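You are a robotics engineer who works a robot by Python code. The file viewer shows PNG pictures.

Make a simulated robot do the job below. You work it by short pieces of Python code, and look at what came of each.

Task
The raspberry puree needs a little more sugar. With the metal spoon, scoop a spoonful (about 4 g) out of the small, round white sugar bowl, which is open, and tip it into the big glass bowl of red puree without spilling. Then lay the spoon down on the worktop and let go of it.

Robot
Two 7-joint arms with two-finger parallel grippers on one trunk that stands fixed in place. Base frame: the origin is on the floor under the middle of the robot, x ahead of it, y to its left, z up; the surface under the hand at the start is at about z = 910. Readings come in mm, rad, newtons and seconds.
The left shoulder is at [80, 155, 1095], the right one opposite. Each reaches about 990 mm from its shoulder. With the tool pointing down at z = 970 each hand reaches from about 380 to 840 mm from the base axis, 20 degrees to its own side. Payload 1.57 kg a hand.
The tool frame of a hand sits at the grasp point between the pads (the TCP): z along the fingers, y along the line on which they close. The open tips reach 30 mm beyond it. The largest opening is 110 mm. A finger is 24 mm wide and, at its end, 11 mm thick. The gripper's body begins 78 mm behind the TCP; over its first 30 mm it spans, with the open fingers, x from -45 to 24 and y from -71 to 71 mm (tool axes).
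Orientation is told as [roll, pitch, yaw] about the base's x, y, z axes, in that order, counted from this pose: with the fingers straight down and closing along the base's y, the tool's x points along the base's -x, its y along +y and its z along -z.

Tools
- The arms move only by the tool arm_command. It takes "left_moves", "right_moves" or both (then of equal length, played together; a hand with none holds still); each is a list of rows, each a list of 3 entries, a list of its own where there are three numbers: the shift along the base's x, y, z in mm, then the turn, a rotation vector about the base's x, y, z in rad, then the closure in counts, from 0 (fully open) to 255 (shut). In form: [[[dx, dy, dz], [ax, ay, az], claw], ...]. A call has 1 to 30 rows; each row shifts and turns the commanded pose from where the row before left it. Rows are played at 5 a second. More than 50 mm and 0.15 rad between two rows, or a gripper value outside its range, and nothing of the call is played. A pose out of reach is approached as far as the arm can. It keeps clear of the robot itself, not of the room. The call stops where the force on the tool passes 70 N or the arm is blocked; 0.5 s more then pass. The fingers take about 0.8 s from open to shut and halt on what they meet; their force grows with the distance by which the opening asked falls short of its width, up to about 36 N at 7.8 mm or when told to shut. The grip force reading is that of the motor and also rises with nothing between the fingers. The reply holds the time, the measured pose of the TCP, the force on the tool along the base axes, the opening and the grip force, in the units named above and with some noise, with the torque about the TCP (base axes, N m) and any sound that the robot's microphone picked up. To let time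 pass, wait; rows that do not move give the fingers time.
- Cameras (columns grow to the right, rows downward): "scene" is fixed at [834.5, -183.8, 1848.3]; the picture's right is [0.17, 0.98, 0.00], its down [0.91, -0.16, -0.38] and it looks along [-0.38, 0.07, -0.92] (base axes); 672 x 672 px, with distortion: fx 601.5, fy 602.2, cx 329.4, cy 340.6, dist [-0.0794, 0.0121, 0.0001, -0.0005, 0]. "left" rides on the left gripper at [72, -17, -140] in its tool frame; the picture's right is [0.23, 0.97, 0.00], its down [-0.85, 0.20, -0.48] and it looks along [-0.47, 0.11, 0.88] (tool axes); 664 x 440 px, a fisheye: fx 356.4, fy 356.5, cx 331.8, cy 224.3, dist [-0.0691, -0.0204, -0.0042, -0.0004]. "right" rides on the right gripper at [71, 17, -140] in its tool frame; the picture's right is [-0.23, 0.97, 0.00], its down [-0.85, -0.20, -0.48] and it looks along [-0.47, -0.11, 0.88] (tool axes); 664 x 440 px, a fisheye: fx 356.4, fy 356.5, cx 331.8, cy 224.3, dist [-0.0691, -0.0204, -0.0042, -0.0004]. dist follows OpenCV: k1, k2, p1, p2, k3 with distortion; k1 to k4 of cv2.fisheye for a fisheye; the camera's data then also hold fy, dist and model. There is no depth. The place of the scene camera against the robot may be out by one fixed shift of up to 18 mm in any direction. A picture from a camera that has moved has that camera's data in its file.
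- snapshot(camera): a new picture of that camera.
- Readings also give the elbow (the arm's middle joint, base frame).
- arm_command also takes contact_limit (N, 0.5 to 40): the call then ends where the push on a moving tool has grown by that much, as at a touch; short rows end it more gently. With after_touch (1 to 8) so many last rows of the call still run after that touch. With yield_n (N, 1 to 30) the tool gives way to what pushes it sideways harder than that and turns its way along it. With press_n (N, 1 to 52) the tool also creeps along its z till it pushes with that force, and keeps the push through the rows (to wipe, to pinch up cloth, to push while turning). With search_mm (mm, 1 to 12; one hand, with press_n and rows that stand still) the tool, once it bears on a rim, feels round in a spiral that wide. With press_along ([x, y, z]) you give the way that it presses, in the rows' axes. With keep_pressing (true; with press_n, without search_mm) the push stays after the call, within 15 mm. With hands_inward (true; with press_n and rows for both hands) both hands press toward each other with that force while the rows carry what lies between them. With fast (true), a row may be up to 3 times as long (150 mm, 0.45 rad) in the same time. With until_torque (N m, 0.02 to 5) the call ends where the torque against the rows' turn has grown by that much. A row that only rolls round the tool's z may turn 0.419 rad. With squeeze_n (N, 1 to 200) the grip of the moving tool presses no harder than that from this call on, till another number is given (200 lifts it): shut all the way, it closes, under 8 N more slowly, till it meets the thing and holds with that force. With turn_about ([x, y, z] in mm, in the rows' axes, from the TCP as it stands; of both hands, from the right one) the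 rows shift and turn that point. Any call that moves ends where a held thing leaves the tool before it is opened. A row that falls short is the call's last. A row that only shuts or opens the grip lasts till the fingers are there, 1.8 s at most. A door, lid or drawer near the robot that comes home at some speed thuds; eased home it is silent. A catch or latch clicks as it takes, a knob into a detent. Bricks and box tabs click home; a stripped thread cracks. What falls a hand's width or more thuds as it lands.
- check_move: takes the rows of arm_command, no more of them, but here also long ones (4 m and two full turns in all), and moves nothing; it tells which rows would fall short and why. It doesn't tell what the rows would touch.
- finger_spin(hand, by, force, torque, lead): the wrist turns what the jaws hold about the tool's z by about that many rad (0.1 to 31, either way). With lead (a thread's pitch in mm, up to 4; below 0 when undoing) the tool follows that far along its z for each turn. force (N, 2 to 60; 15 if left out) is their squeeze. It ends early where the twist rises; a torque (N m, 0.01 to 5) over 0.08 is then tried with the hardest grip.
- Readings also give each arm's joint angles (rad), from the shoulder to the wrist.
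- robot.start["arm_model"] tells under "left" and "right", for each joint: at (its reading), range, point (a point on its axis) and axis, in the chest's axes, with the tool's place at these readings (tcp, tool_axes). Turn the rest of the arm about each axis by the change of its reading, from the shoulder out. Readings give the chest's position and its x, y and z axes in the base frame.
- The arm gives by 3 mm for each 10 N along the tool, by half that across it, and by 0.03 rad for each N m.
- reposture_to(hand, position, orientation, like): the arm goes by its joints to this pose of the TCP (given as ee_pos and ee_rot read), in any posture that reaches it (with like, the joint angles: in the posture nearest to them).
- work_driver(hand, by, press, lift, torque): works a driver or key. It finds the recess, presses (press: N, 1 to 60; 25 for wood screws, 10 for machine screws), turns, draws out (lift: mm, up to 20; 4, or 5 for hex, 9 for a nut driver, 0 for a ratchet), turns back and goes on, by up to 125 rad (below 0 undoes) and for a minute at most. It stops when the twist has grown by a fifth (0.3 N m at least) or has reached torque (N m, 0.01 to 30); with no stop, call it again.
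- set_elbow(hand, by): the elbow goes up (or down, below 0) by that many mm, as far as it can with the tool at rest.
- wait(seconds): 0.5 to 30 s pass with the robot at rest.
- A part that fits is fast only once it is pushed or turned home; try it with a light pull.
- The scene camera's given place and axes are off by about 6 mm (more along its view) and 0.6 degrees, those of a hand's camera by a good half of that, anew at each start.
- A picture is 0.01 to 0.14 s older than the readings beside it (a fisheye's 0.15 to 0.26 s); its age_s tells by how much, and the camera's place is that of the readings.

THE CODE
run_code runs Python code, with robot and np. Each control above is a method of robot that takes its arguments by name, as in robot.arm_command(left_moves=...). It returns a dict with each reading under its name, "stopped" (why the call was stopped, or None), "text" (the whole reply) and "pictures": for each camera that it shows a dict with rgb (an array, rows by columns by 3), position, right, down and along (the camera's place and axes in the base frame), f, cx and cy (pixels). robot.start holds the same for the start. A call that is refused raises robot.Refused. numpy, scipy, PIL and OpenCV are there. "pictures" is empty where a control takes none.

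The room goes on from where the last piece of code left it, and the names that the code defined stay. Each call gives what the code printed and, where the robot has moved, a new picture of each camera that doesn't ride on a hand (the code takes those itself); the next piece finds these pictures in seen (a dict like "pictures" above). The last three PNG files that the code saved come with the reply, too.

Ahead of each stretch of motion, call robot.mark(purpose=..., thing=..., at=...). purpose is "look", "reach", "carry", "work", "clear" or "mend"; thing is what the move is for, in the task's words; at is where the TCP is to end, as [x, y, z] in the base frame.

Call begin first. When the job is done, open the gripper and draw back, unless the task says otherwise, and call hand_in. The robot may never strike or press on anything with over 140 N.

Request:
begin()

```text
The code runs in /workdir/runs/start0.
time_s: 0.0
left_ee_pos: [509.4, 63.0, 1243.2]
left_ee_rot: [0.0, 0.001, 0.001]
left_wrist_force: [-1.5, -0.2, -0.4]
left_wrist_torque: [0.02, 0.0, 0.03]
left_opening: 110.0
left_finger_force: 0.1
left_joint angles: [-0.33, 0.166, 0.017, 1.541, -0.154, 1.491, 0.365]
left_elbow: [175.5, 182.1, 1475.7]
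right_ee_pos: [455.5, -331.3, 1180.2]
right_ee_rot: [0.0, 0.002, -0.001]
right_wrist_force: [-0.3, -0.5, 0.1]
right_wrist_torque: [-0.02, 0.04, 0.01]
right_opening: 110.3
right_finger_force: 0.0
right_joint angles: [0.307, 0.014, -0.009, 1.777, -0.157, 1.302, -0.278]
right_elbow: [122.8, -228.8, 1479.2]
chest position: [82.4, -0.5, 1094.9]
chest axes: [[1.0, 0.0, -0.0025], [0.0, 1.0, 0.0005], [0.0025, -0.0005, 1.0]]
at 0 s; pictures: scene
```

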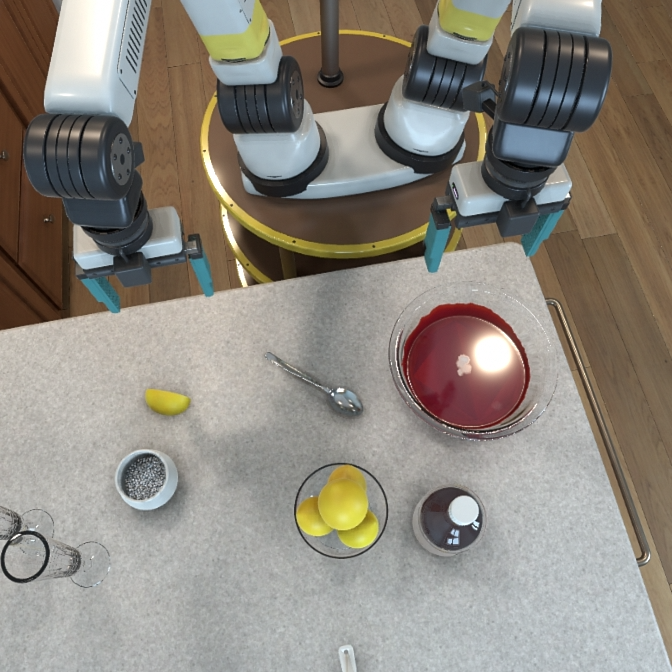

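```python
import numpy as np, cv2
from PIL import Image
print(robot.start.keys())
print(robot.start['text'] if 'text' in robot.start else '')
print(robot.start['arm_model'])
p=robot.start['pictures']['scene']
print({k:v for k,v in p.items() if k!='rgb'})
S0=p
im=Image.fromarray(p['rgb'])
im.resize((1344,1344),Image.LANCZOS).save('s0.png')
L0=robot.snapshot(camera='left')
R0=robot.snapshot(camera='right')
print(L0.keys())
for n,r in (('left',L0),('right',R0)):
    q=r['pictures'][n]
    print({k:v for k,v in q.items() if k!='rgb'})
    Image.fromarray(q['rgb']).resize((1328,880),Image.LANCZOS).save(n+'0.png')
```

```text
dict_keys(['stopped', 'text', 'time_s', 'left_ee_pos', 'left_ee_rot', 'left_wrist_force', 'left_wrist_torque', 'left_opening', 'left_finger_force', 'left_joint angles', 'left_elbow', 'right_ee_pos', 'right_ee_rot', 'right_wrist_force', 'right_wrist_torque', 'right_opening', 'right_finger_force', 'right_joint angles', 'right_elbow', 'chest position', 'chest axes', 'pictures', 'arm_model'])
time_s: 0.0
left_ee_pos: [509.4, 63.0, 1243.2]
left_ee_rot: [0.0, 0.001, 0.001]
left_wrist_force: [-1.5, -0.2, -0.4]
left_wrist_torque: [0.02, 0.0, 0.03]
left_opening: 110.0
left_finger_force: 0.1
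left_joint angles: [-0.33, 0.166, 0.017, 1.541, -0.154, 1.491, 0.365]
left_elbow: [175.5, 182.1, 1475.7]
right_ee_pos: [455.5, -331.3, 1180.2]
right_ee_rot: [0.0, 0.002, -0.001]
right_wrist_force: [-0.3, -0.5, 0.1]
right_wrist_torque: [-0.02, 0.04, 0.01]
right_opening: 110.3
right_finger_force: 0.0
right_joint angles: [0.307, 0.014, -0.009, 1.777, -0.157, 1.302, -0.278]
right_elbow: [122.8, -228.8, 1479.2]
chest position: [82.4, -0.5, 1094.9]
chest axes: [[1.0, 0.0, -0.0025], [0.0, 1.0, 0.0005], [0.0025, -0.0005, 1.0]]
{'left': {'at': [-0.32987, 0.16493, 0.01798, 1.5406, -0.15429, 1.49051, 0.36408], 'range': [[-2.25147, 2.25147], [-1.46608, 2.05949], [-2.56563, 2.56563], [0.03491, 2.56563], [-2.86234, 2.86234], [-2.00713, 2.00713], [-3.00197, 3.00197]], 'point': [[-2.4, 131.6, -147.8], [-2.8, 155.5, 0.2], [15.2, 167.9, 115.9], [92.9, 182.9, 381.5], [201.5, 147.9, 411.0], [421.8, 63.9, 393.0], [422.1, 63.9, 323.0]], 'axis': [[-0.0025, 0.1598, 0.9871], [0.3243, 0.9339, -0.1504], [-0.1529, -0.1051, -0.9826], [0.341, 0.9276, -0.1523], [-0.9317, 0.3551, 0.0763], [0.3562, 0.9344, 0.001], [-0.004, 0.0004, 1.0]], 'slides': [False, False, False, False, False, False, False], 'tcp': [422.8, 63.8, 150.0], 'tool_axes': [[-1.0, 0.0, -0.004], [0.0, 1.0, -0.0004], [0.004, -0.0004, -1.0]]}, 'right': {'at': [0.30753, 0.01414, -0.00785, 1.77622, -0.15708, 1.30289, -0.27768], 'range': [[-2.25147, 2.25147], [-1.46608, 2.05949], [-2.56563, 2.56563], [0.03491, 2.56563], [-2.86234, 2.86234], [-2.00713, 2.00713], [-3.00197, 3.00197]], 'point': [[-2.4, -130.6, -147.7], [-2.8, -154.5, 0.4], [-1.5, -173.6, 116.5], [38.2, -230.1, 385.0], [149.4, -268.1, 392.7], [369.0, -330.6, 331.0], [369.3, -330.6, 261.0]], 'axis': [[0.0025, 0.1588, -0.9873], [0.3024, 0.941, 0.1521], [0.011, -0.163, 0.9865], [0.3099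, 0.9386, 0.1517], [0.9285, -0.2644, -0.2609], [0.274, 0.9617, 0.0006], [0.004, -0.0005, -1.0]], 'slides': [False, False, False, False, False, False, False], 'tcp': [370.0, -330.7, 88.0], 'tool_axes': [[-1.0, 0.0, -0.004], [0.0, 1.0, -0.0005], [0.004, -0.0005, -1.0]]}}
{'position': array([ 834.5, -183.8, 1848.3]), 'right': array([0.175 , 0.9846, 0.    ]), 'down': array([ 0.9092, -0.1616, -0.3838]), 'along': array([-0.3779,  0.0672, -0.9234]), 'f': 601.5, 'cx': 329.4, 'cy': 340.6, 'fy': 602.2, 'dist': array([-0.0794,  0.0121,  0.0001, -0.0005,  0.    ]), 'model': 'radial', 'age_s': 0.082}
dict_keys(['stopped', 'text', 'taken', 'pictures'])
{'position': array([ 437. ,   45.1, 1382.8]), 'right': array([-2.261e-01,  9.741e-01,  5.000e-04]), 'down': array([0.8563, 0.1985, 0.4767]), 'along': array([ 0.4643,  0.1082, -0.879 ]), 'f': 356.4, 'cx': 331.8, 'cy': 224.3, 'fy': 356.5, 'dist': array([-0.0691, -0.0204, -0.0042, -0.0004]), 'model': 'fisheye', 'age_s': 0.25}
{'position': array([ 386. , -314.5, 1319.5]), 'right': array([0.2278, 0.9738, 0.    ]), 'down': array([ 0.8557, -0.2002,  0.4772]), 'along': array([ 0.4647, -0.1086, -0.8788]), 'f': 356.4, 'cx': 331.8, 'cy': 224.3, 'fy': 356.5, 'dist': array([-0.0691, -0.0204, -0.0042, -0.0004]), 'model': 'fisheye', 'age_s': 0.209}
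at 0 s; pictures: s0.png, left0.png, right0.png
```

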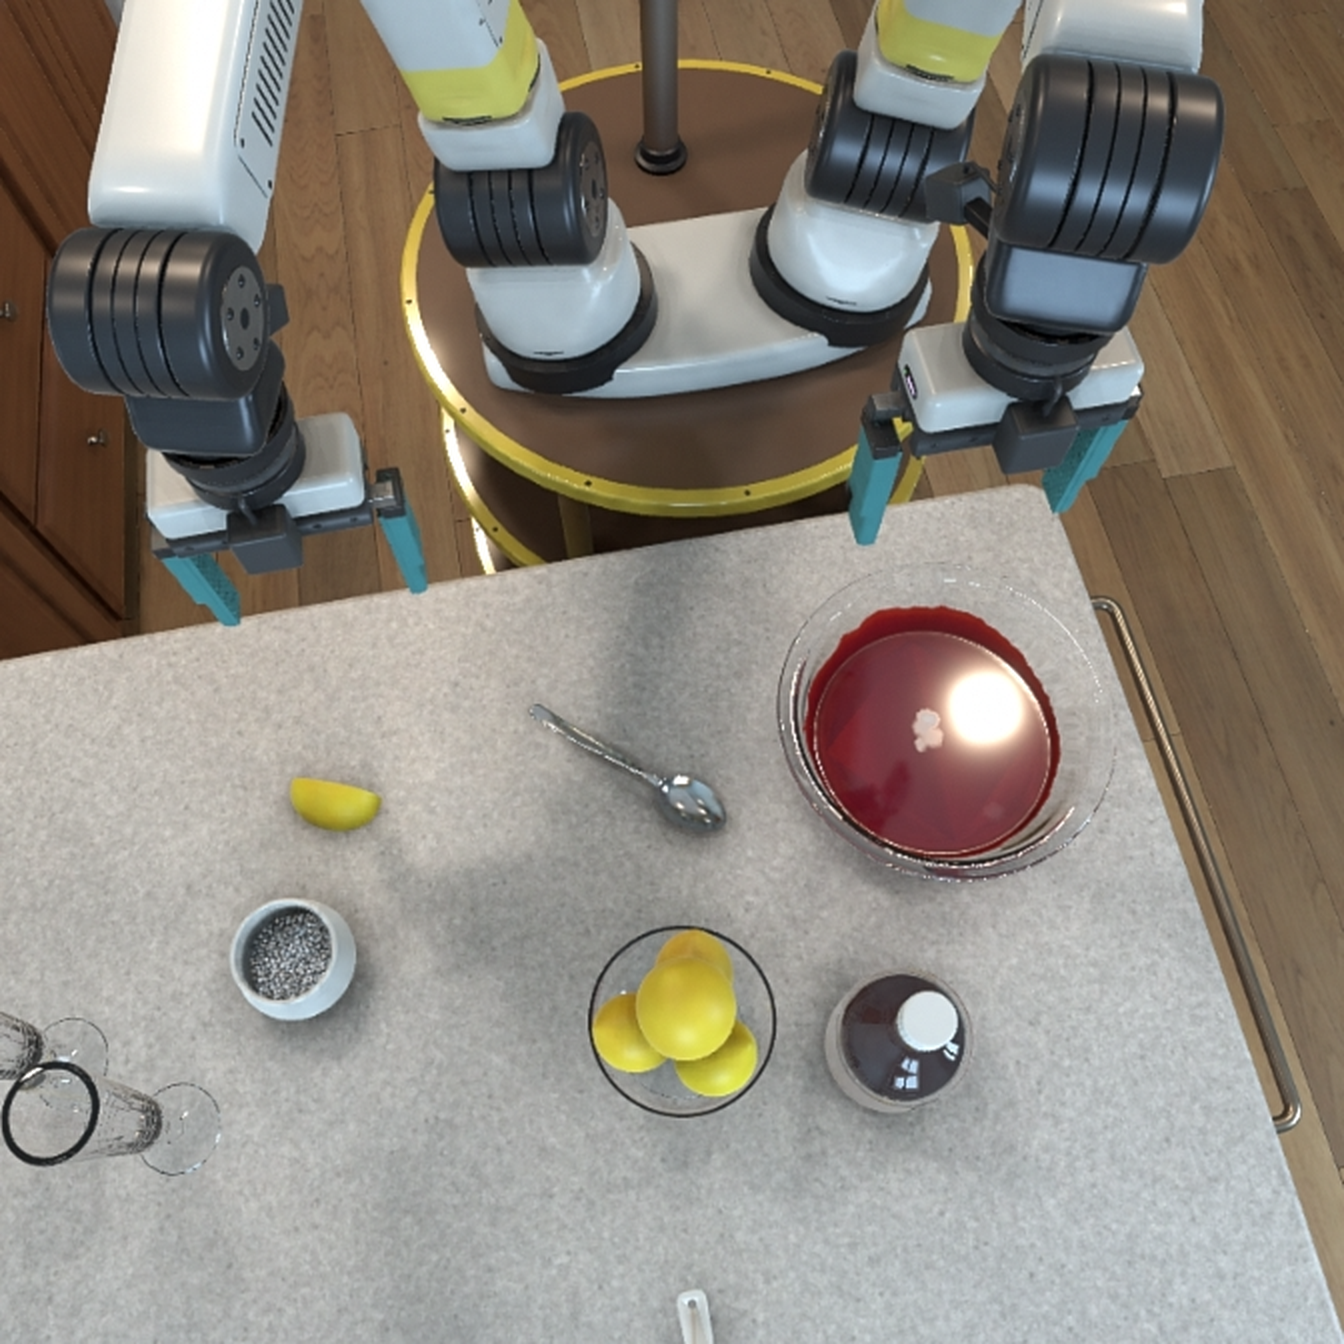

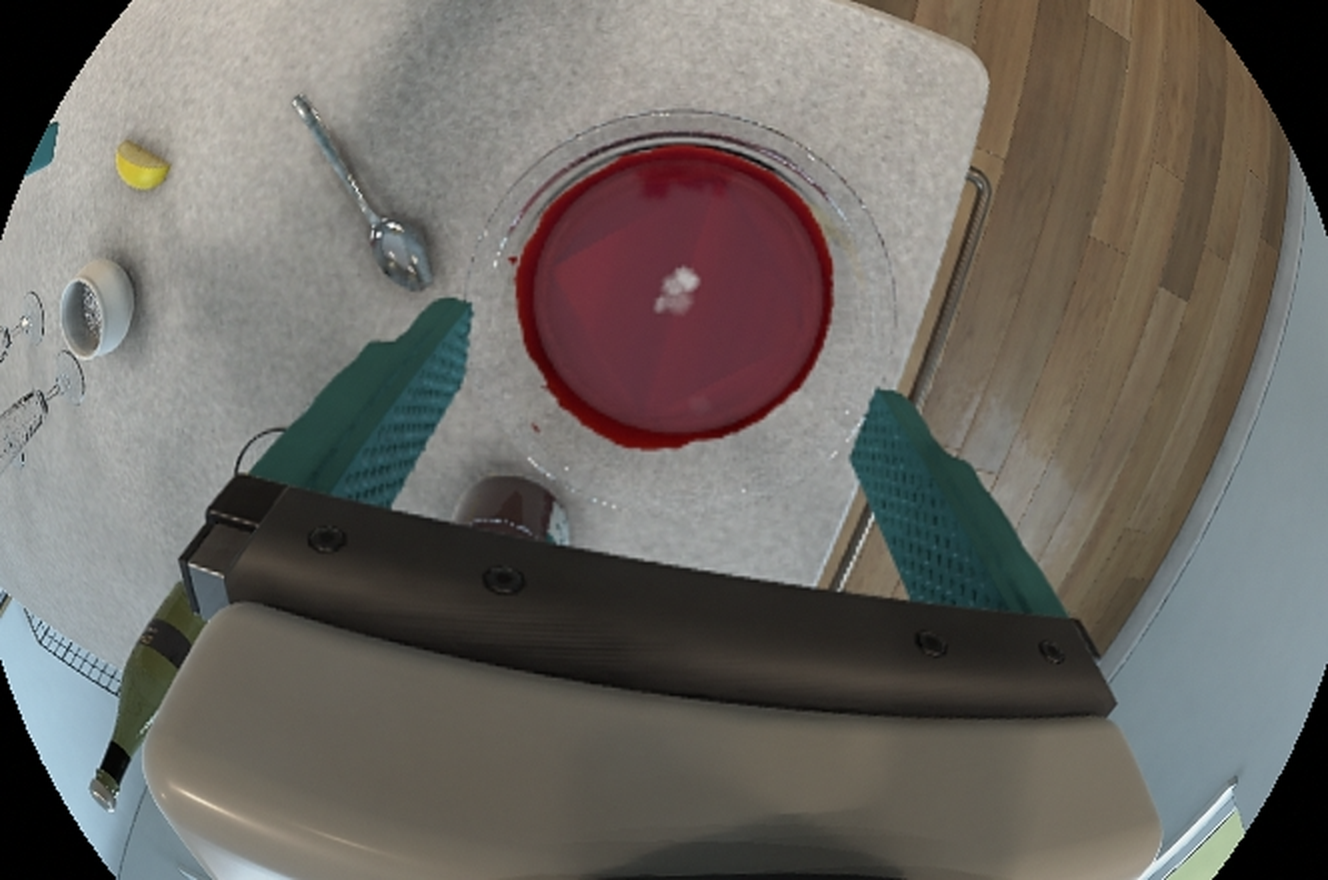

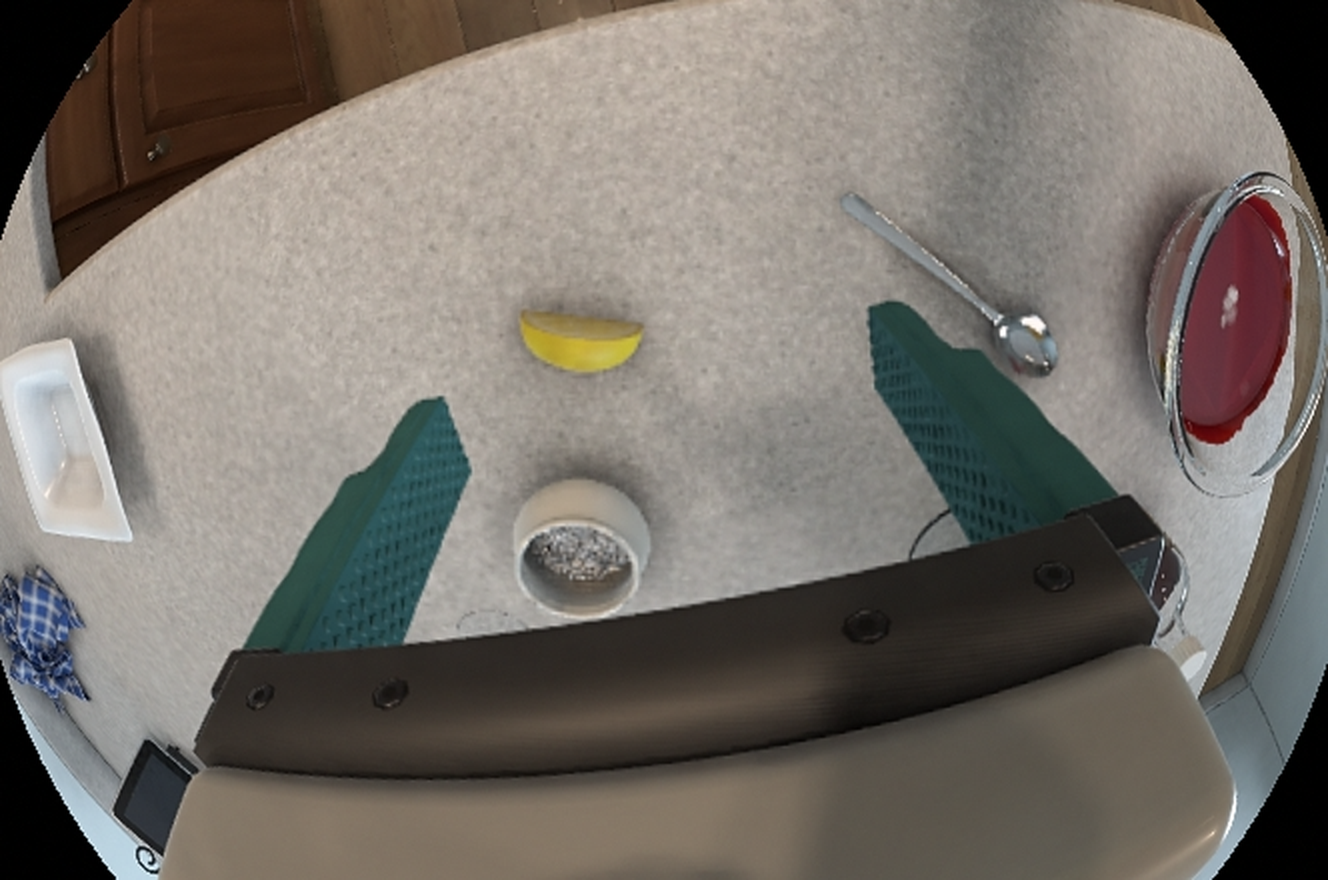

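```python
from scipy.spatial.transform import Rotation as Rot
from scipy.optimize import least_squares
L0p=L0['pictures']['left']; R0p=R0['pictures']['right']
def Km(c): return np.array([[c['f'],0,c['cx']],[0,c['fy'],c['cy']],[0,0,1.]])
def Rm(c):
    M=np.array([c['right'],c['down'],c['along']],float).T
    U,_,Vt=np.linalg.svd(M); return U@Vt
def ray(c,u,v):
    pt=np.array([[[u,v]]],float)
    if c['model']=='fisheye':
        x=(u-c['cx'])/c['f']; y=(v-c['cy'])/c['fy']; rd=np.hypot(x,y); k=c['dist']; th=rd
        for _ in range(30):
            f=th*(1+k[0]*th**2+k[1]*th**4+k[2]*th**6+k[3]*th**8)-rd
            df=1+3*k[0]*th**2+5*k[1]*th**4+7*k[2]*th**6+9*k[3]*th**8
            th-=f/df
        d=np.array([x/max(rd,1e-9)*np.sin(th),y/max(rd,1e-9)*np.sin(th),np.cos(th)])
    else:
        n=cv2.undistortPoints(pt,Km(c),np.array(c['dist']))[0,0]; d=np.array([n[0],n[1],1.])
    d=Rm(c)@d; return np.array(c['position'],float), d/np.linalg.norm(d)
def proj(c,P):
    P=np.atleast_2d(P).astype(float); Q=(P-c['position'])@Rm(c)
    if c['model']=='fisheye':
        r=np.hypot(Q[:,0],Q[:,1]); th=np.arctan2(r,Q[:,2]); k=c['dist']
        rd=th*(1+k[0]*th**2+k[1]*th**4+k[2]*th**6+k[3]*th**8)
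        return np.c_[c['cx']+c['f']*rd*Q[:,0]/np.maximum(r,1e-9), c['cy']+c['fy']*rd*Q[:,1]/np.maximum(r,1e-9)]
    return cv2.projectPoints(Q,np.zeros(3),np.zeros(3),Km(c),np.array(c['dist']))[0][:,0]
def onz(c,u,v,z):
    o,d=ray(c,u,v); return o+d*(z-o[2])/d[2]
def tri(obs):
    A=np.zeros((3,3));b=np.zeros(3);rs=[]
    for c,u,v in obs:
        o,d=ray(c,u,v);M=np.eye(3)-np.outer(d,d);A+=M;b+=M@o;rs.append((o,M))
    P=np.linalg.solve(A,b); return P,[round(float(np.linalg.norm(M@(P-o))),1) for o,M in rs]
def crop(c,x0,y0,x1,y1,s,name,pts=None,grid=10):
    im=np.array(Image.fromarray(c['rgb'][y0:y1,x0:x1]).resize(((x1-x0)*s,(y1-y0)*s),Image.BICUBIC))
    im=np.ascontiguousarray(im)
    if grid:
        for x in range((x0//grid+1)*grid,x1,grid):
            X=int((x-x0+.5)*s); cv2.line(im,(X,0),(X,8),(255,255,0),1); cv2.putText(im,str(x),(X-12,20),0,0.38,(255,0,0),1)
        for y in range((y0//grid+1)*grid,y1,grid):
            Y=int((y-y0+.5)*s); cv2.line(im,(0,Y),(8,Y),(255,255,0),1); cv2.putText(im,str(y),(10,Y+4),0,0.38,(255,0,0),1)
    if pts is not None:
        for i,ps in enumerate(pts):
            col=[(255,0,0),(0,200,0),(0,0,255),(255,0,255),(0,255,255),(255,160,0)][i%6]
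            for u,v in np.atleast_2d(ps):
                cv2.circle(im,(int(round((u-x0+.5)*s)),int(round((v-y0+.5)*s))),1,col,-1)
    if name: Image.fromarray(im).save(name)
    return im
np.set_printoptions(precision=1,suppress=True)
crop(S0,250,335,380,430,9,'a.png')
a=crop(L0p,135,35,235,155,7,None); b=crop(R0p,410,80,540,200,7,None)
Image.fromarray(np.hstack([a,b])).save('b.png')
a=crop(S0,105,440,190,520,7,None); b=crop(R0p,250,235,335,315,7,None); c=crop(L0p,15,115,80,195,7,None)
Image.fromarray(np.hstack([a,b,c])).save('c.png')
```

```text
at 0 s; pictures: a.png, b.png, c.png
```

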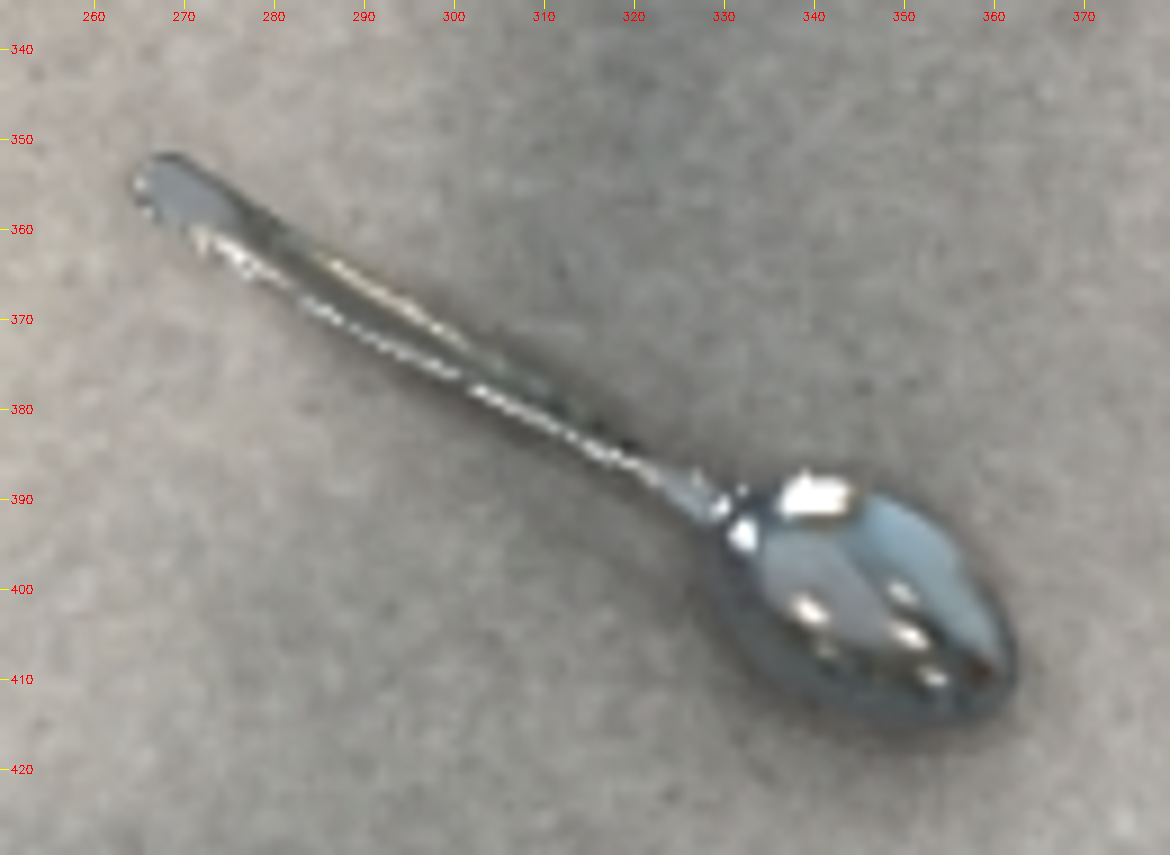

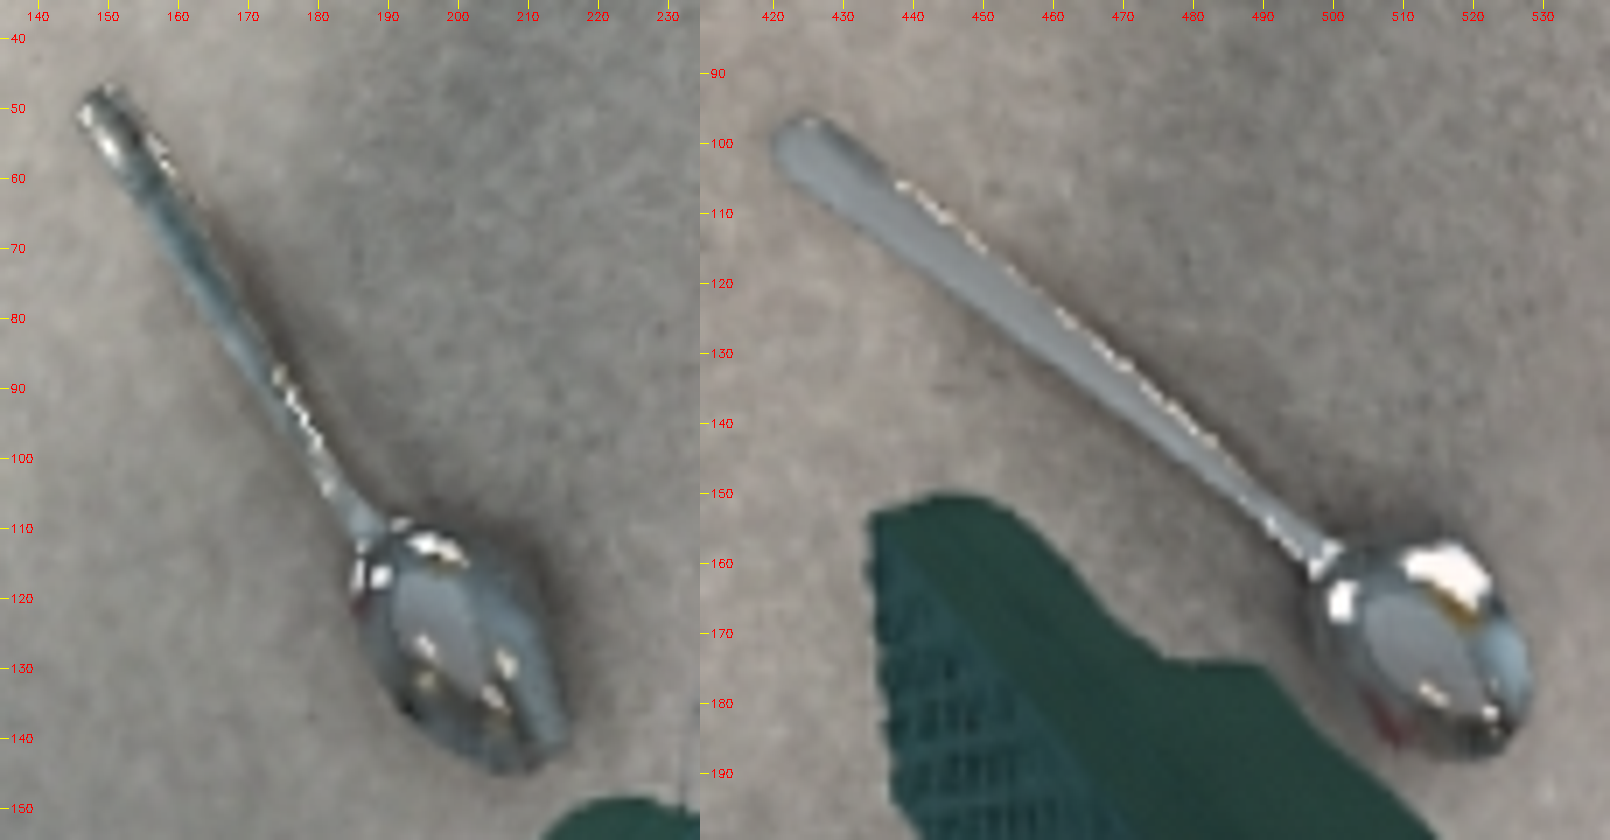

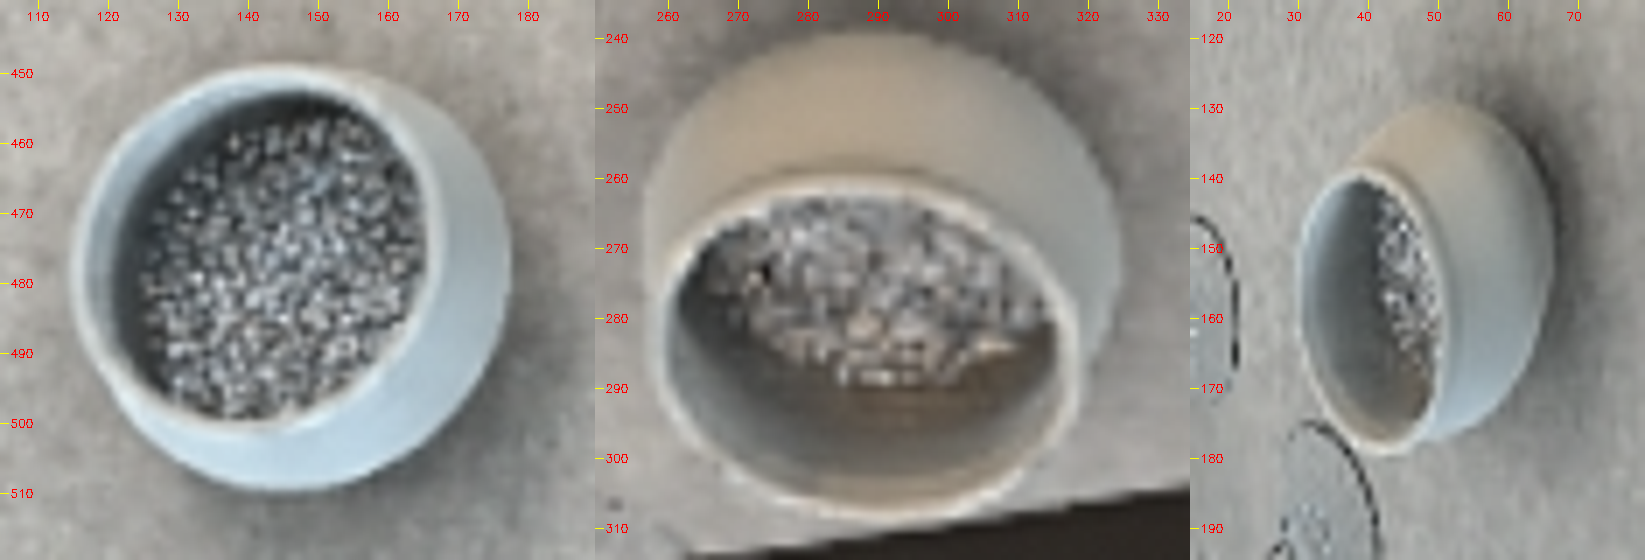

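```python
pts={'hend':[(S0,265,353.3),(L0p,147.5,47.8),(R0p,421.3,97.3)],
'neck':[(S0,330.5,391.5),(L0p,187.5,112),(R0p,499,160)],
'tip':[(S0,361,412.5),(L0p,212,143.5),(R0p,525,185.5)],
'sugarclump':[(S0,463.5,364.5),(L0p,338.5,144.5),(R0p,614.5,152.5)],
'lemonA':[(S0,146,390),(R0p,260.5,156)],
'lemonB':[(S0,190,400),(R0p,321.5,163),(L0p,84,83)]}
for k,o in pts.items():
    print(k,tri(o), tri(o[1:])[0] if len(o)>2 else '', [onz(c,u,v,912) for c,u,v in o])
def fitcirc(obs,x0):
    def res(x):
        r=[]
        for c,ps in obs:
            t=np.linspace(0,2*np.pi,720); C=proj(c,np.c_[x[0]+x[3]*np.cos(t),x[1]+x[3]*np.sin(t),np.full_like(t,x[2])])
            for p in ps:
                d=np.linalg.norm(C-p,axis=1);i=d.argmin();j=(i+1)%719;tt=C[j]-C[i];tt/=np.linalg.norm(tt)+1e-12
                r.append(tt[0]*(p[1]-C[i,1])-tt[1]*(p[0]-C[i,0]))
        return np.array(r)
    s=least_squares(res,x0,diff_step=1e-4);return s.x,s.fun
def cp(X,Y,x0,y0,s,off=0): return ((X-off)/s+x0-.5,Y/s+y0-.5)
rimS=[cp(X,Y,105,440,7) for X,Y in [(280,66),(200,88),(120,155),(76,270),(100,360),(160,412),(240,428),(330,400),(400,340),(436,240),(415,140),(360,85)]]
rimR=[cp(X,Y,250,235,7,595) for X,Y in [(870,183),(760,200),(680,260),(655,345),(690,435),(780,497),(880,515),(980,492),(1050,430),(1070,350),(1040,265),(970,208)]]
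rimL=[cp(X,Y,15,115,7,1190) for X,Y in [(1360,168),(1320,205),(1298,290),(1315,380),(1350,435),(1390,448),(1430,410),(1446,330),(1430,245),(1400,190)]]
for ob in ([(S0,rimS),(R0p,rimR),(L0p,rimL)],[(R0p,rimR),(L0p,rimL)],[(S0,rimS),(R0p,rimR)]):
    x,f=fitcirc(ob,[650,-420,970,37]);print(x,np.abs(f).max())
a=crop(S0,380,270,570,450,5,'a.png')
a=crop(L0p,220,40,460,270,4,'b.png')
a=crop(R0p,560,70,664,260,5,'c.png')
```

```text
hend (array([ 459.9, -224.3,  915. ]), [3.5, 3.6, 1.2]) [ 462.  -224.2  909.7] [array([ 455.1, -225.7,  912. ]), array([ 462.5, -223.1,  912. ]), array([ 461. , -224.7,  912. ])]
neck (array([ 549.4, -132.7,  929.1]), [4.3, 2.6, 4.4]) [ 553.4 -133.7  921.8] [array([ 540. , -129.6,  912. ]), array([ 555.4, -137.3,  912. ]), array([ 558. , -129.2,  912. ])]
tip (array([591.5, -91. , 927.3]), [4.3, 2.6, 5.6]) [596.4 -91.3 919.7] [array([583.4, -87.5, 912. ]), array([596.7, -92.8, 912. ]), array([602.9, -87. , 912. ])]
sugarclump (array([552. ,  79.4, 956. ]), [5.9, 1.2, 7.0]) [556.2  80.4 948.5] [array([532.8,  96.7, 912. ]), array([562.9,  84. , 912. ]), array([576.5, 119.5, 912. ])]
lemonA (array([ 488. , -425.4,  919.9]), [0.0, 0.0])  [array([ 485. , -427.5,  912. ]), array([ 490. , -427.6,  912. ])]
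lemonB (array([ 517.3, -356.6,  912.1]), [2.6, 1.3, 3.4]) [ 520.  -358.7  906.2] [array([ 514.6, -357.2,  912. ]), array([ 516.9, -357.8,  912. ]), array([ 520. , -354.3,  912. ])]
[ 638.1 -427.4  976.3   37.5] 3.0516937214400075
[ 646.7 -433.3  965.1   38.6] 0.7814885514056649
[ 637.2 -427.4  978.3   37.3] 1.6846256554086327
at 0 s; pictures: a.png, b.png, c.png
```

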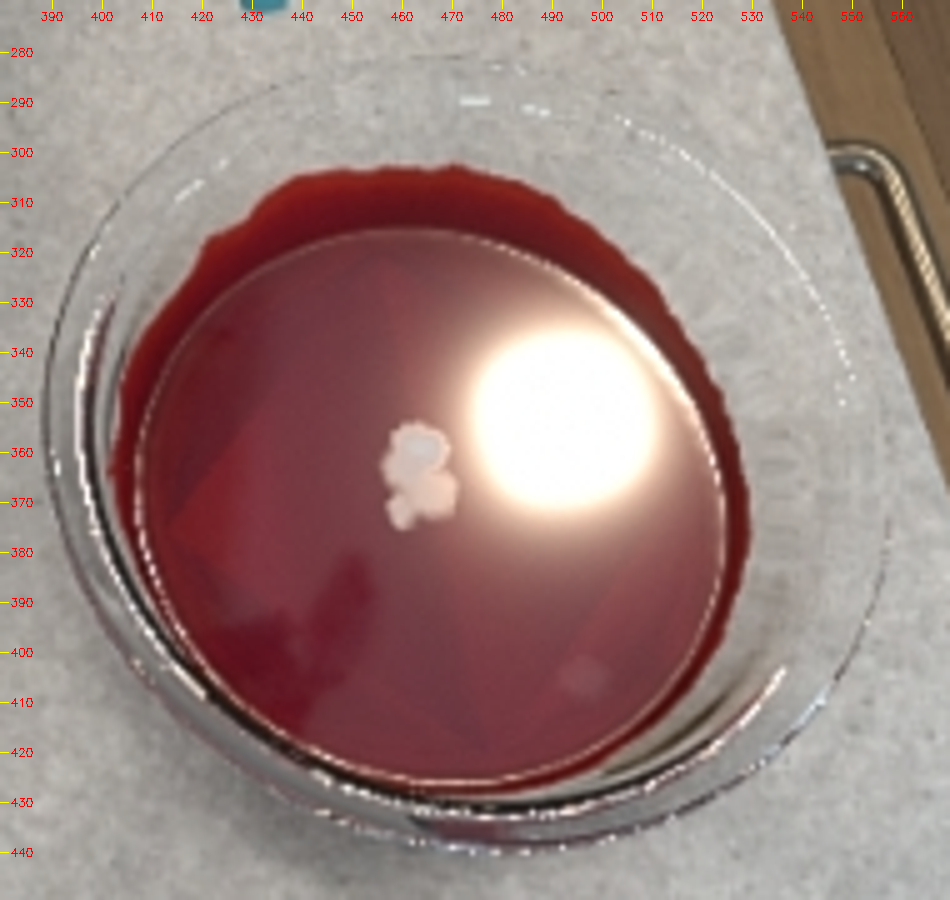

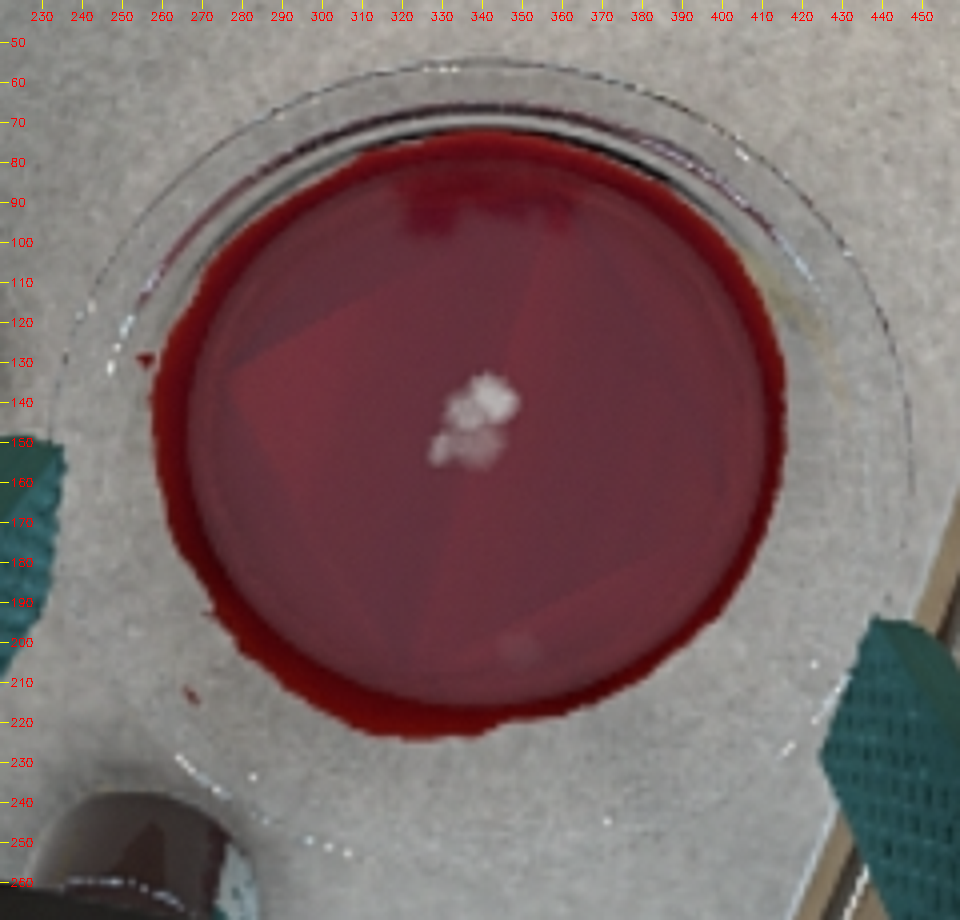

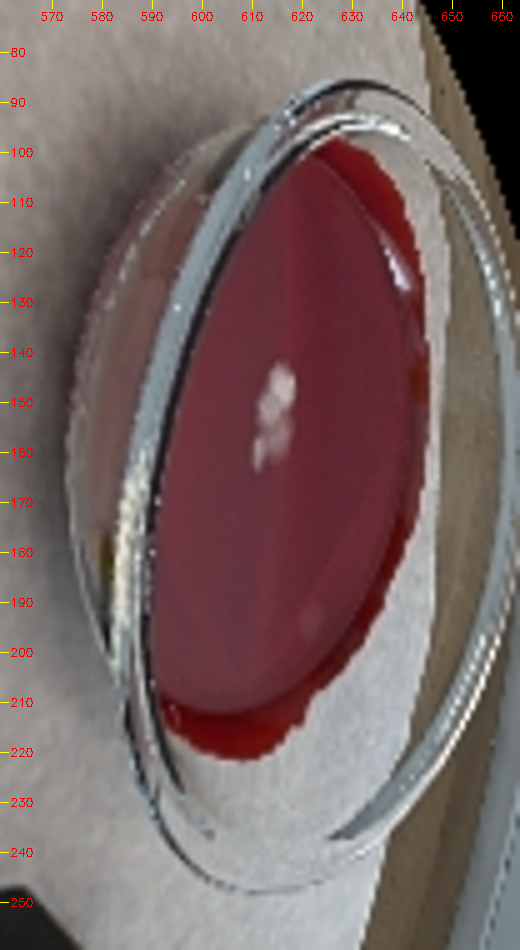

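```python
gS=[cp(X,Y,380,270,5) for X,Y in [(45,400),(70,290),(130,190),(250,100),(400,58),(520,62),(886,540),(868,640),(800,735),(650,830),(500,852),(330,820),(150,690),(60,520)]]
gL=[cp(X,Y,220,40,4) for X,Y in [(65,358),(95,295),(180,185),(320,98),(480,60),(640,88),(745,152),(848,254),(900,380),(912,470)]]
gR=[cp(X,Y,560,70,5) for X,Y in [(355,80),(280,115),(205,200),(145,370),(114,530),(115,660),(145,800),(200,875),(260,892),(350,865),(440,770),(500,640),(490,210),(440,130)]]
for ob in ([(S0,gS),(R0p,gR),(L0p,gL)],[(R0p,gR),(L0p,gL)],[(S0,gS),(L0p,gL)]):
    x,f=fitcirc(ob,[555,80,1000,115]);print(x,np.abs(f).max())
def toolR(rpy): return Rot.from_euler('xyz',rpy).as_matrix()@np.diag([-1,1,-1.])
def fingerpts(pos,rpy,op):
    R=toolR(rpy);out=[]
    for s in (1,-1):
        for x in (-8,8):
            for y in (0,11):
                out.append(np.array(pos)+R@np.array([x,s*(op/2+y),30]))
    return np.array(out)
st=robot.start
fl=fingerpts(st['left_ee_pos'],st['left_ee_rot'],110);fr=fingerpts(st['right_ee_pos'],st['right_ee_rot'],110)
a=crop(S0,410,190,580,290,7,'a.png',[proj(S0,fl)])
a=crop(S0,65,225,235,325,7,'b.png',[proj(S0,fr)])
a=crop(R0p,170,130,500,290,4,'c.png',[proj(R0p,fr)])
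```

```text
[ 560.7   82.5 1009.1  125.5] 6.134425080217142
[ 566.7   85.1 1001.5  128.2] 2.2142741195031026
[ 560.9   82.3 1022.4  123.7] 3.5652644521333565
at 0 s; pictures: a.png, b.png, c.png
```

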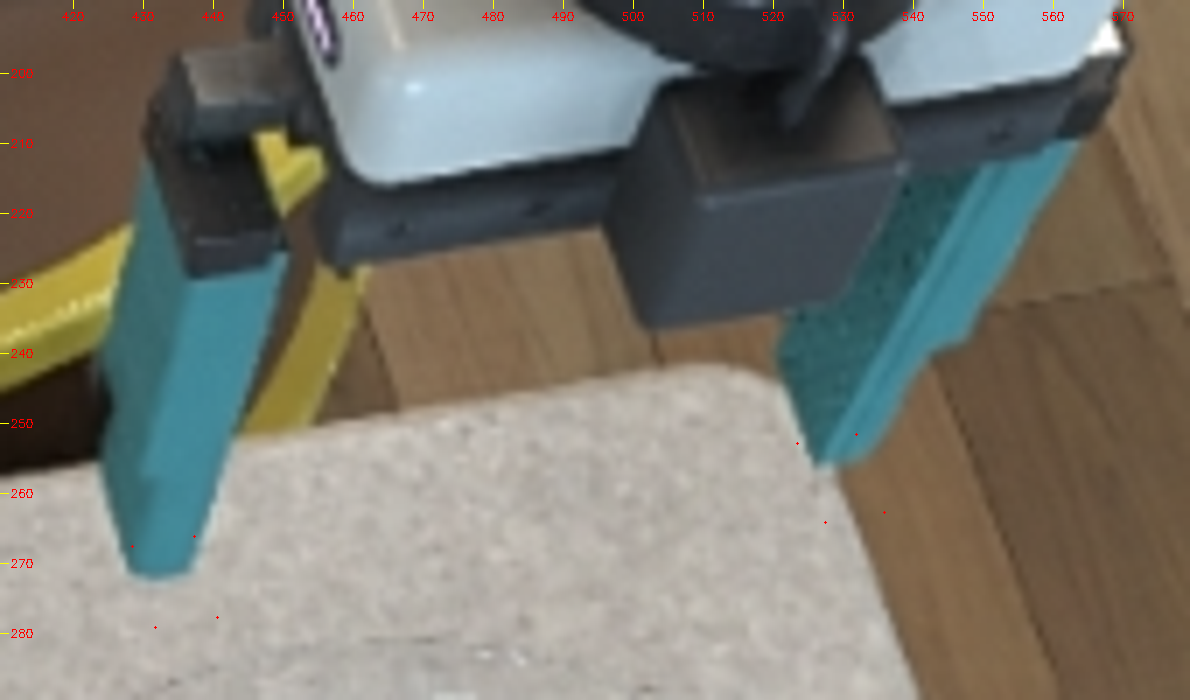

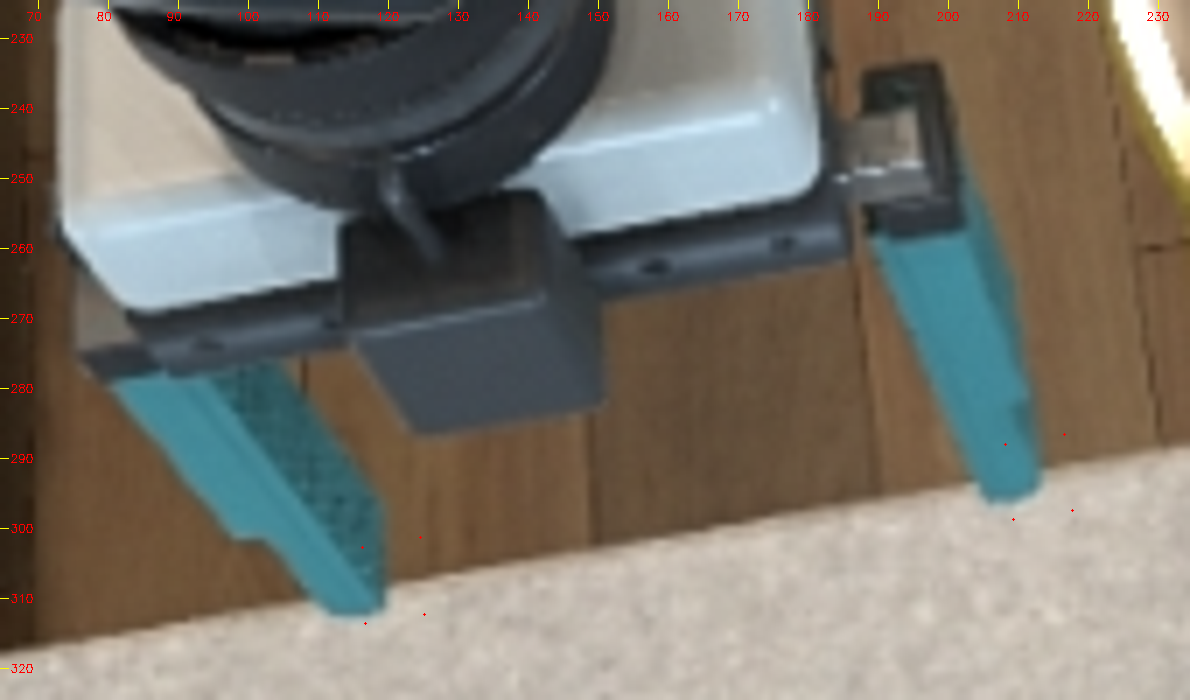

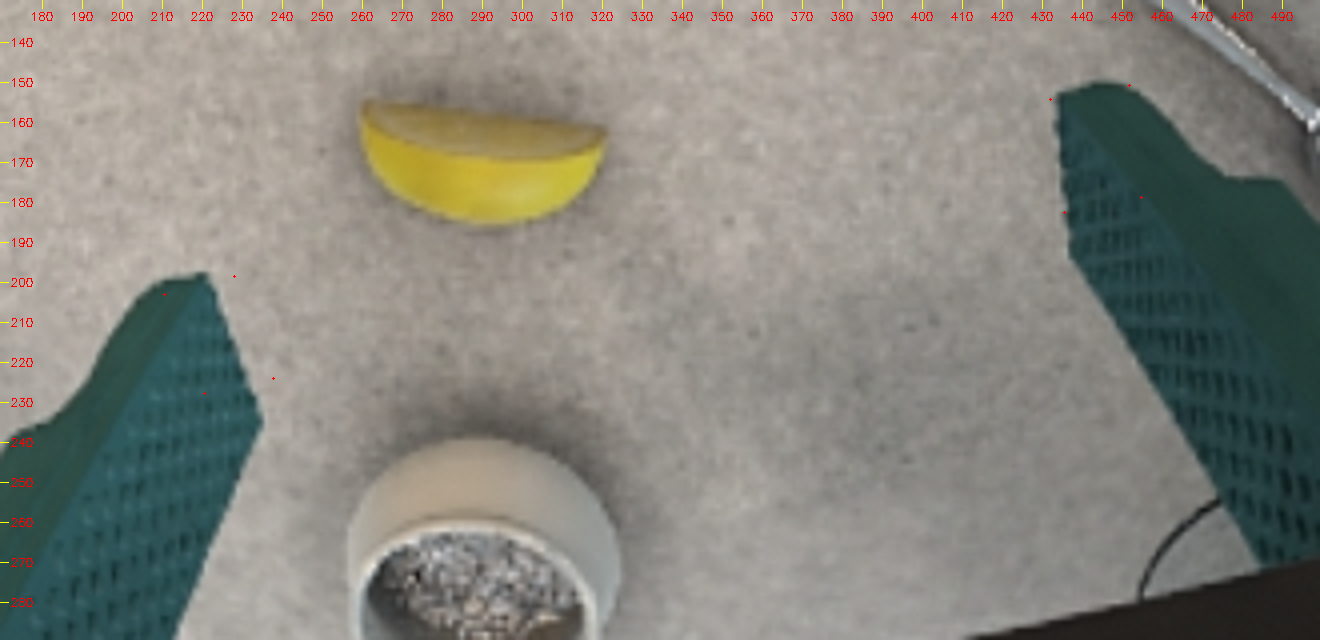

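```python
from scipy import ndimage as ndi
def ortho(c,x0,x1,y0,y1,z,res=1.0,gray=True):
    xs=np.arange(x0,x1,res);ys=np.arange(y0,y1,res)
    X,Y=np.meshgrid(xs,ys,indexing='ij')
    uv=proj(c,np.c_[X.ravel(),Y.ravel(),np.full(X.size,z)]).reshape(X.shape+(2,)).astype(np.float32)
    im=c['rgb'].astype(np.float32)
    if gray: im=im.mean(2)
    return cv2.remap(im,uv[...,0],uv[...,1],cv2.INTER_CUBIC,borderValue=0)
def hp(a,s1=1.0,s2=5): return ndi.gaussian_filter(a,s1)-ndi.gaussian_filter(a,s2)
def match(c1,c2,box=(330,760,-620,260),z=910,w=24,m=22,step=30,thr=0.45):
    A0=ortho(c1,*box,z);B0=ortho(c2,*box,z);A=hp(A0);B=hp(B0);out=[]
    for i in range(w+m,A.shape[0]-w-m,step):
        for j in range(w+m,A.shape[1]-w-m,step):
            t=A[i-w:i+w,j-w:j+w]
            if t.std()>3.5 or np.abs(t).max()>16 or A0[i-w:i+w,j-w:j+w].min()<70: continue
            r=cv2.matchTemplate(B[i-w-m:i+w+m,j-w-m:j+w+m],t,cv2.TM_CCOEFF_NORMED)
            a,b=np.unravel_index(r.argmax(),r.shape)
            if r.max()<thr or a in(0,2*m) or b in (0,2*m): continue
            da=0.5*(r[a-1,b]-r[a+1,b])/(r[a-1,b]-2*r[a,b]+r[a+1,b]);db=0.5*(r[a,b-1]-r[a,b+1])/(r[a,b-1]-2*r[a,b]+r[a,b+1])
            P=np.array([box[0]+i,box[2]+j,z]);Q=P+[a-m+da,b-m+db,0]
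            out.append((proj(c1,P)[0],proj(c2,Q)[0],P,Q-P,r.max()))
    return out
M_SR=match(S0,R0p);M_SL=match(S0,L0p);M_RL=match(R0p,L0p)
for n,M in (('SR',M_SR),('SL',M_SL),('RL',M_RL)):
    print(n,len(M))
    for m_ in M[::max(1,len(M)//14)]: print(m_[2],m_[3],round(m_[4],2))
a=crop(L0p,170,120,500,280,4,'c.png')
```

```text
SR 25
[ 376 -454  910] [0.1 0.6 0. ] 0.92
[ 376 -154  910] [8.6 1.5 0. ] 0.9
[ 376 -124  910] [9.4 1.4 0. ] 0.91
[376 -94 910] [10.2  1.1  0. ] 0.92
[376 -64 910] [11.  1.  0.] 0.93
[376 -34 910] [11.8  0.7  0. ] 0.9
[376  26 910] [13.4  0.1  0. ] 0.79
[ 406 -214  910] [6.8 1.2 0. ] 0.94
[ 406 -184  910] [7.9 1.  0. ] 0.94
[496 -94 910] [ 9.7 -1.9  0. ] 0.93
[496 -64 910] [10.4 -2.2  0. ] 0.9
[ 526 -454  910] [ 1.  -2.5  0. ] 0.85
[526 -64 910] [10.  -2.9  0. ] 0.89
[ 586 -304  910] [ 4.4 -3.   0. ] 0.91
[ 586 -274  910] [ 5.1 -3.1  0. ] 0.91
[ 586 -244  910] [ 5.8 -3.7  0. ] 0.56
[ 616 -274  910] [ 4.9 -3.7  0. ] 0.92
[ 616 -244  910] [ 5.5 -3.8  0. ] 0.88
[ 646 -274  910] [ 4.7 -4.3  0. ] 0.9
[ 646 -244  910] [ 5.3 -4.3  0. ] 0.87
[ 676 -304  910] [ 3.7 -4.8  0. ] 0.87
[ 676 -274  910] [ 4.4 -5.   0. ] 0.85
[ 676 -244  910] [ 5.  -5.3  0. ] 0.89
[ 706 -304  910] [ 2.4 -5.7  0. ] 0.57
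[ 706 -274  910] [ 3.  -5.8  0. ] 0.63
SL 22
[ 376 -454  910] [6.2 3.8 0. ] 0.83
[ 406 -214  910] [9.  2.2 0. ] 0.67
[ 406 -184  910] [9.6 1.7 0. ] 0.57
[496 -94 910] [ 8. -0.  0.] 0.94
[496 -64 910] [ 8.2 -0.8  0. ] 0.85
[ 526 -454  910] [5.3 2.9 0. ] 0.64
[526 -64 910] [ 7.6 -1.1  0. ] 0.52
[ 556 -214  910] [6.3 1.5 0. ] 0.87
[ 586 -304  910] [5.2 2.3 0. ] 0.9
[ 586 -274  910] [5.4 1.8 0. ] 0.89
[ 586 -244  910] [5.7 1.6 0. ] 0.9
[ 586 -214  910] [5.8 1.3 0. ] 0.91
[ 616 -274  910] [4.9 1.8 0. ] 0.91
[ 616 -244  910] [5.2 1.4 0. ] 0.89
[ 616 -214  910] [5.3 1.  0. ] 0.9
[ 646 -274  910] [4.6 1.7 0. ] 0.9
[ 646 -244  910] [4.8 1.2 0. ] 0.9
[ 676 -304  910] [4.  1.8 0. ] 0.89
[ 676 -274  910] [4.2 1.5 0. ] 0.85
[ 676 -244  910] [4.2 1.  0. ] 0.9
[ 706 -304  910] [3.5 1.8 0. ] 0.88
[ 706 -274  910] [3.4 1.3 0. ] 0.87
RL 44
[ 376 -454  910] [6.1 3.1 0. ] 0.8
[406  -4 910] [-1.4 -0.7  0. ] 0.7
[406  86 910] [-3.5 -1.6  0. ] 0.85
[406 176 910] [-5.1 -2.3  0. ] 0.86
[436 -34 910] [-1.8 -0.   0. ] 0.93
[466 -94 910] [-1.2  1.1  0. ] 0.94
[496 -94 910] [-1.6  1.7  0. ] 0.92
[526 -64 910] [-2.2  1.8  0. ] 0.62
[ 586 -334  910] [1.5 5.5 0. ] 0.86
[ 616 -364  910] [1.8 6.1 0. ] 0.82
[ 616 -274  910] [0.  5.3 0. ] 0.88
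[ 646 -274  910] [-0.1  5.9  0. ] 0.9
[ 676 -304  910] [0.3 6.6 0. ] 0.9
[ 706 -364  910] [1.1 7.6 0. ] 0.84
[ 706 -274  910] [-0.4  6.9  0. ] 0.91
at 0 s; pictures: c.png
```

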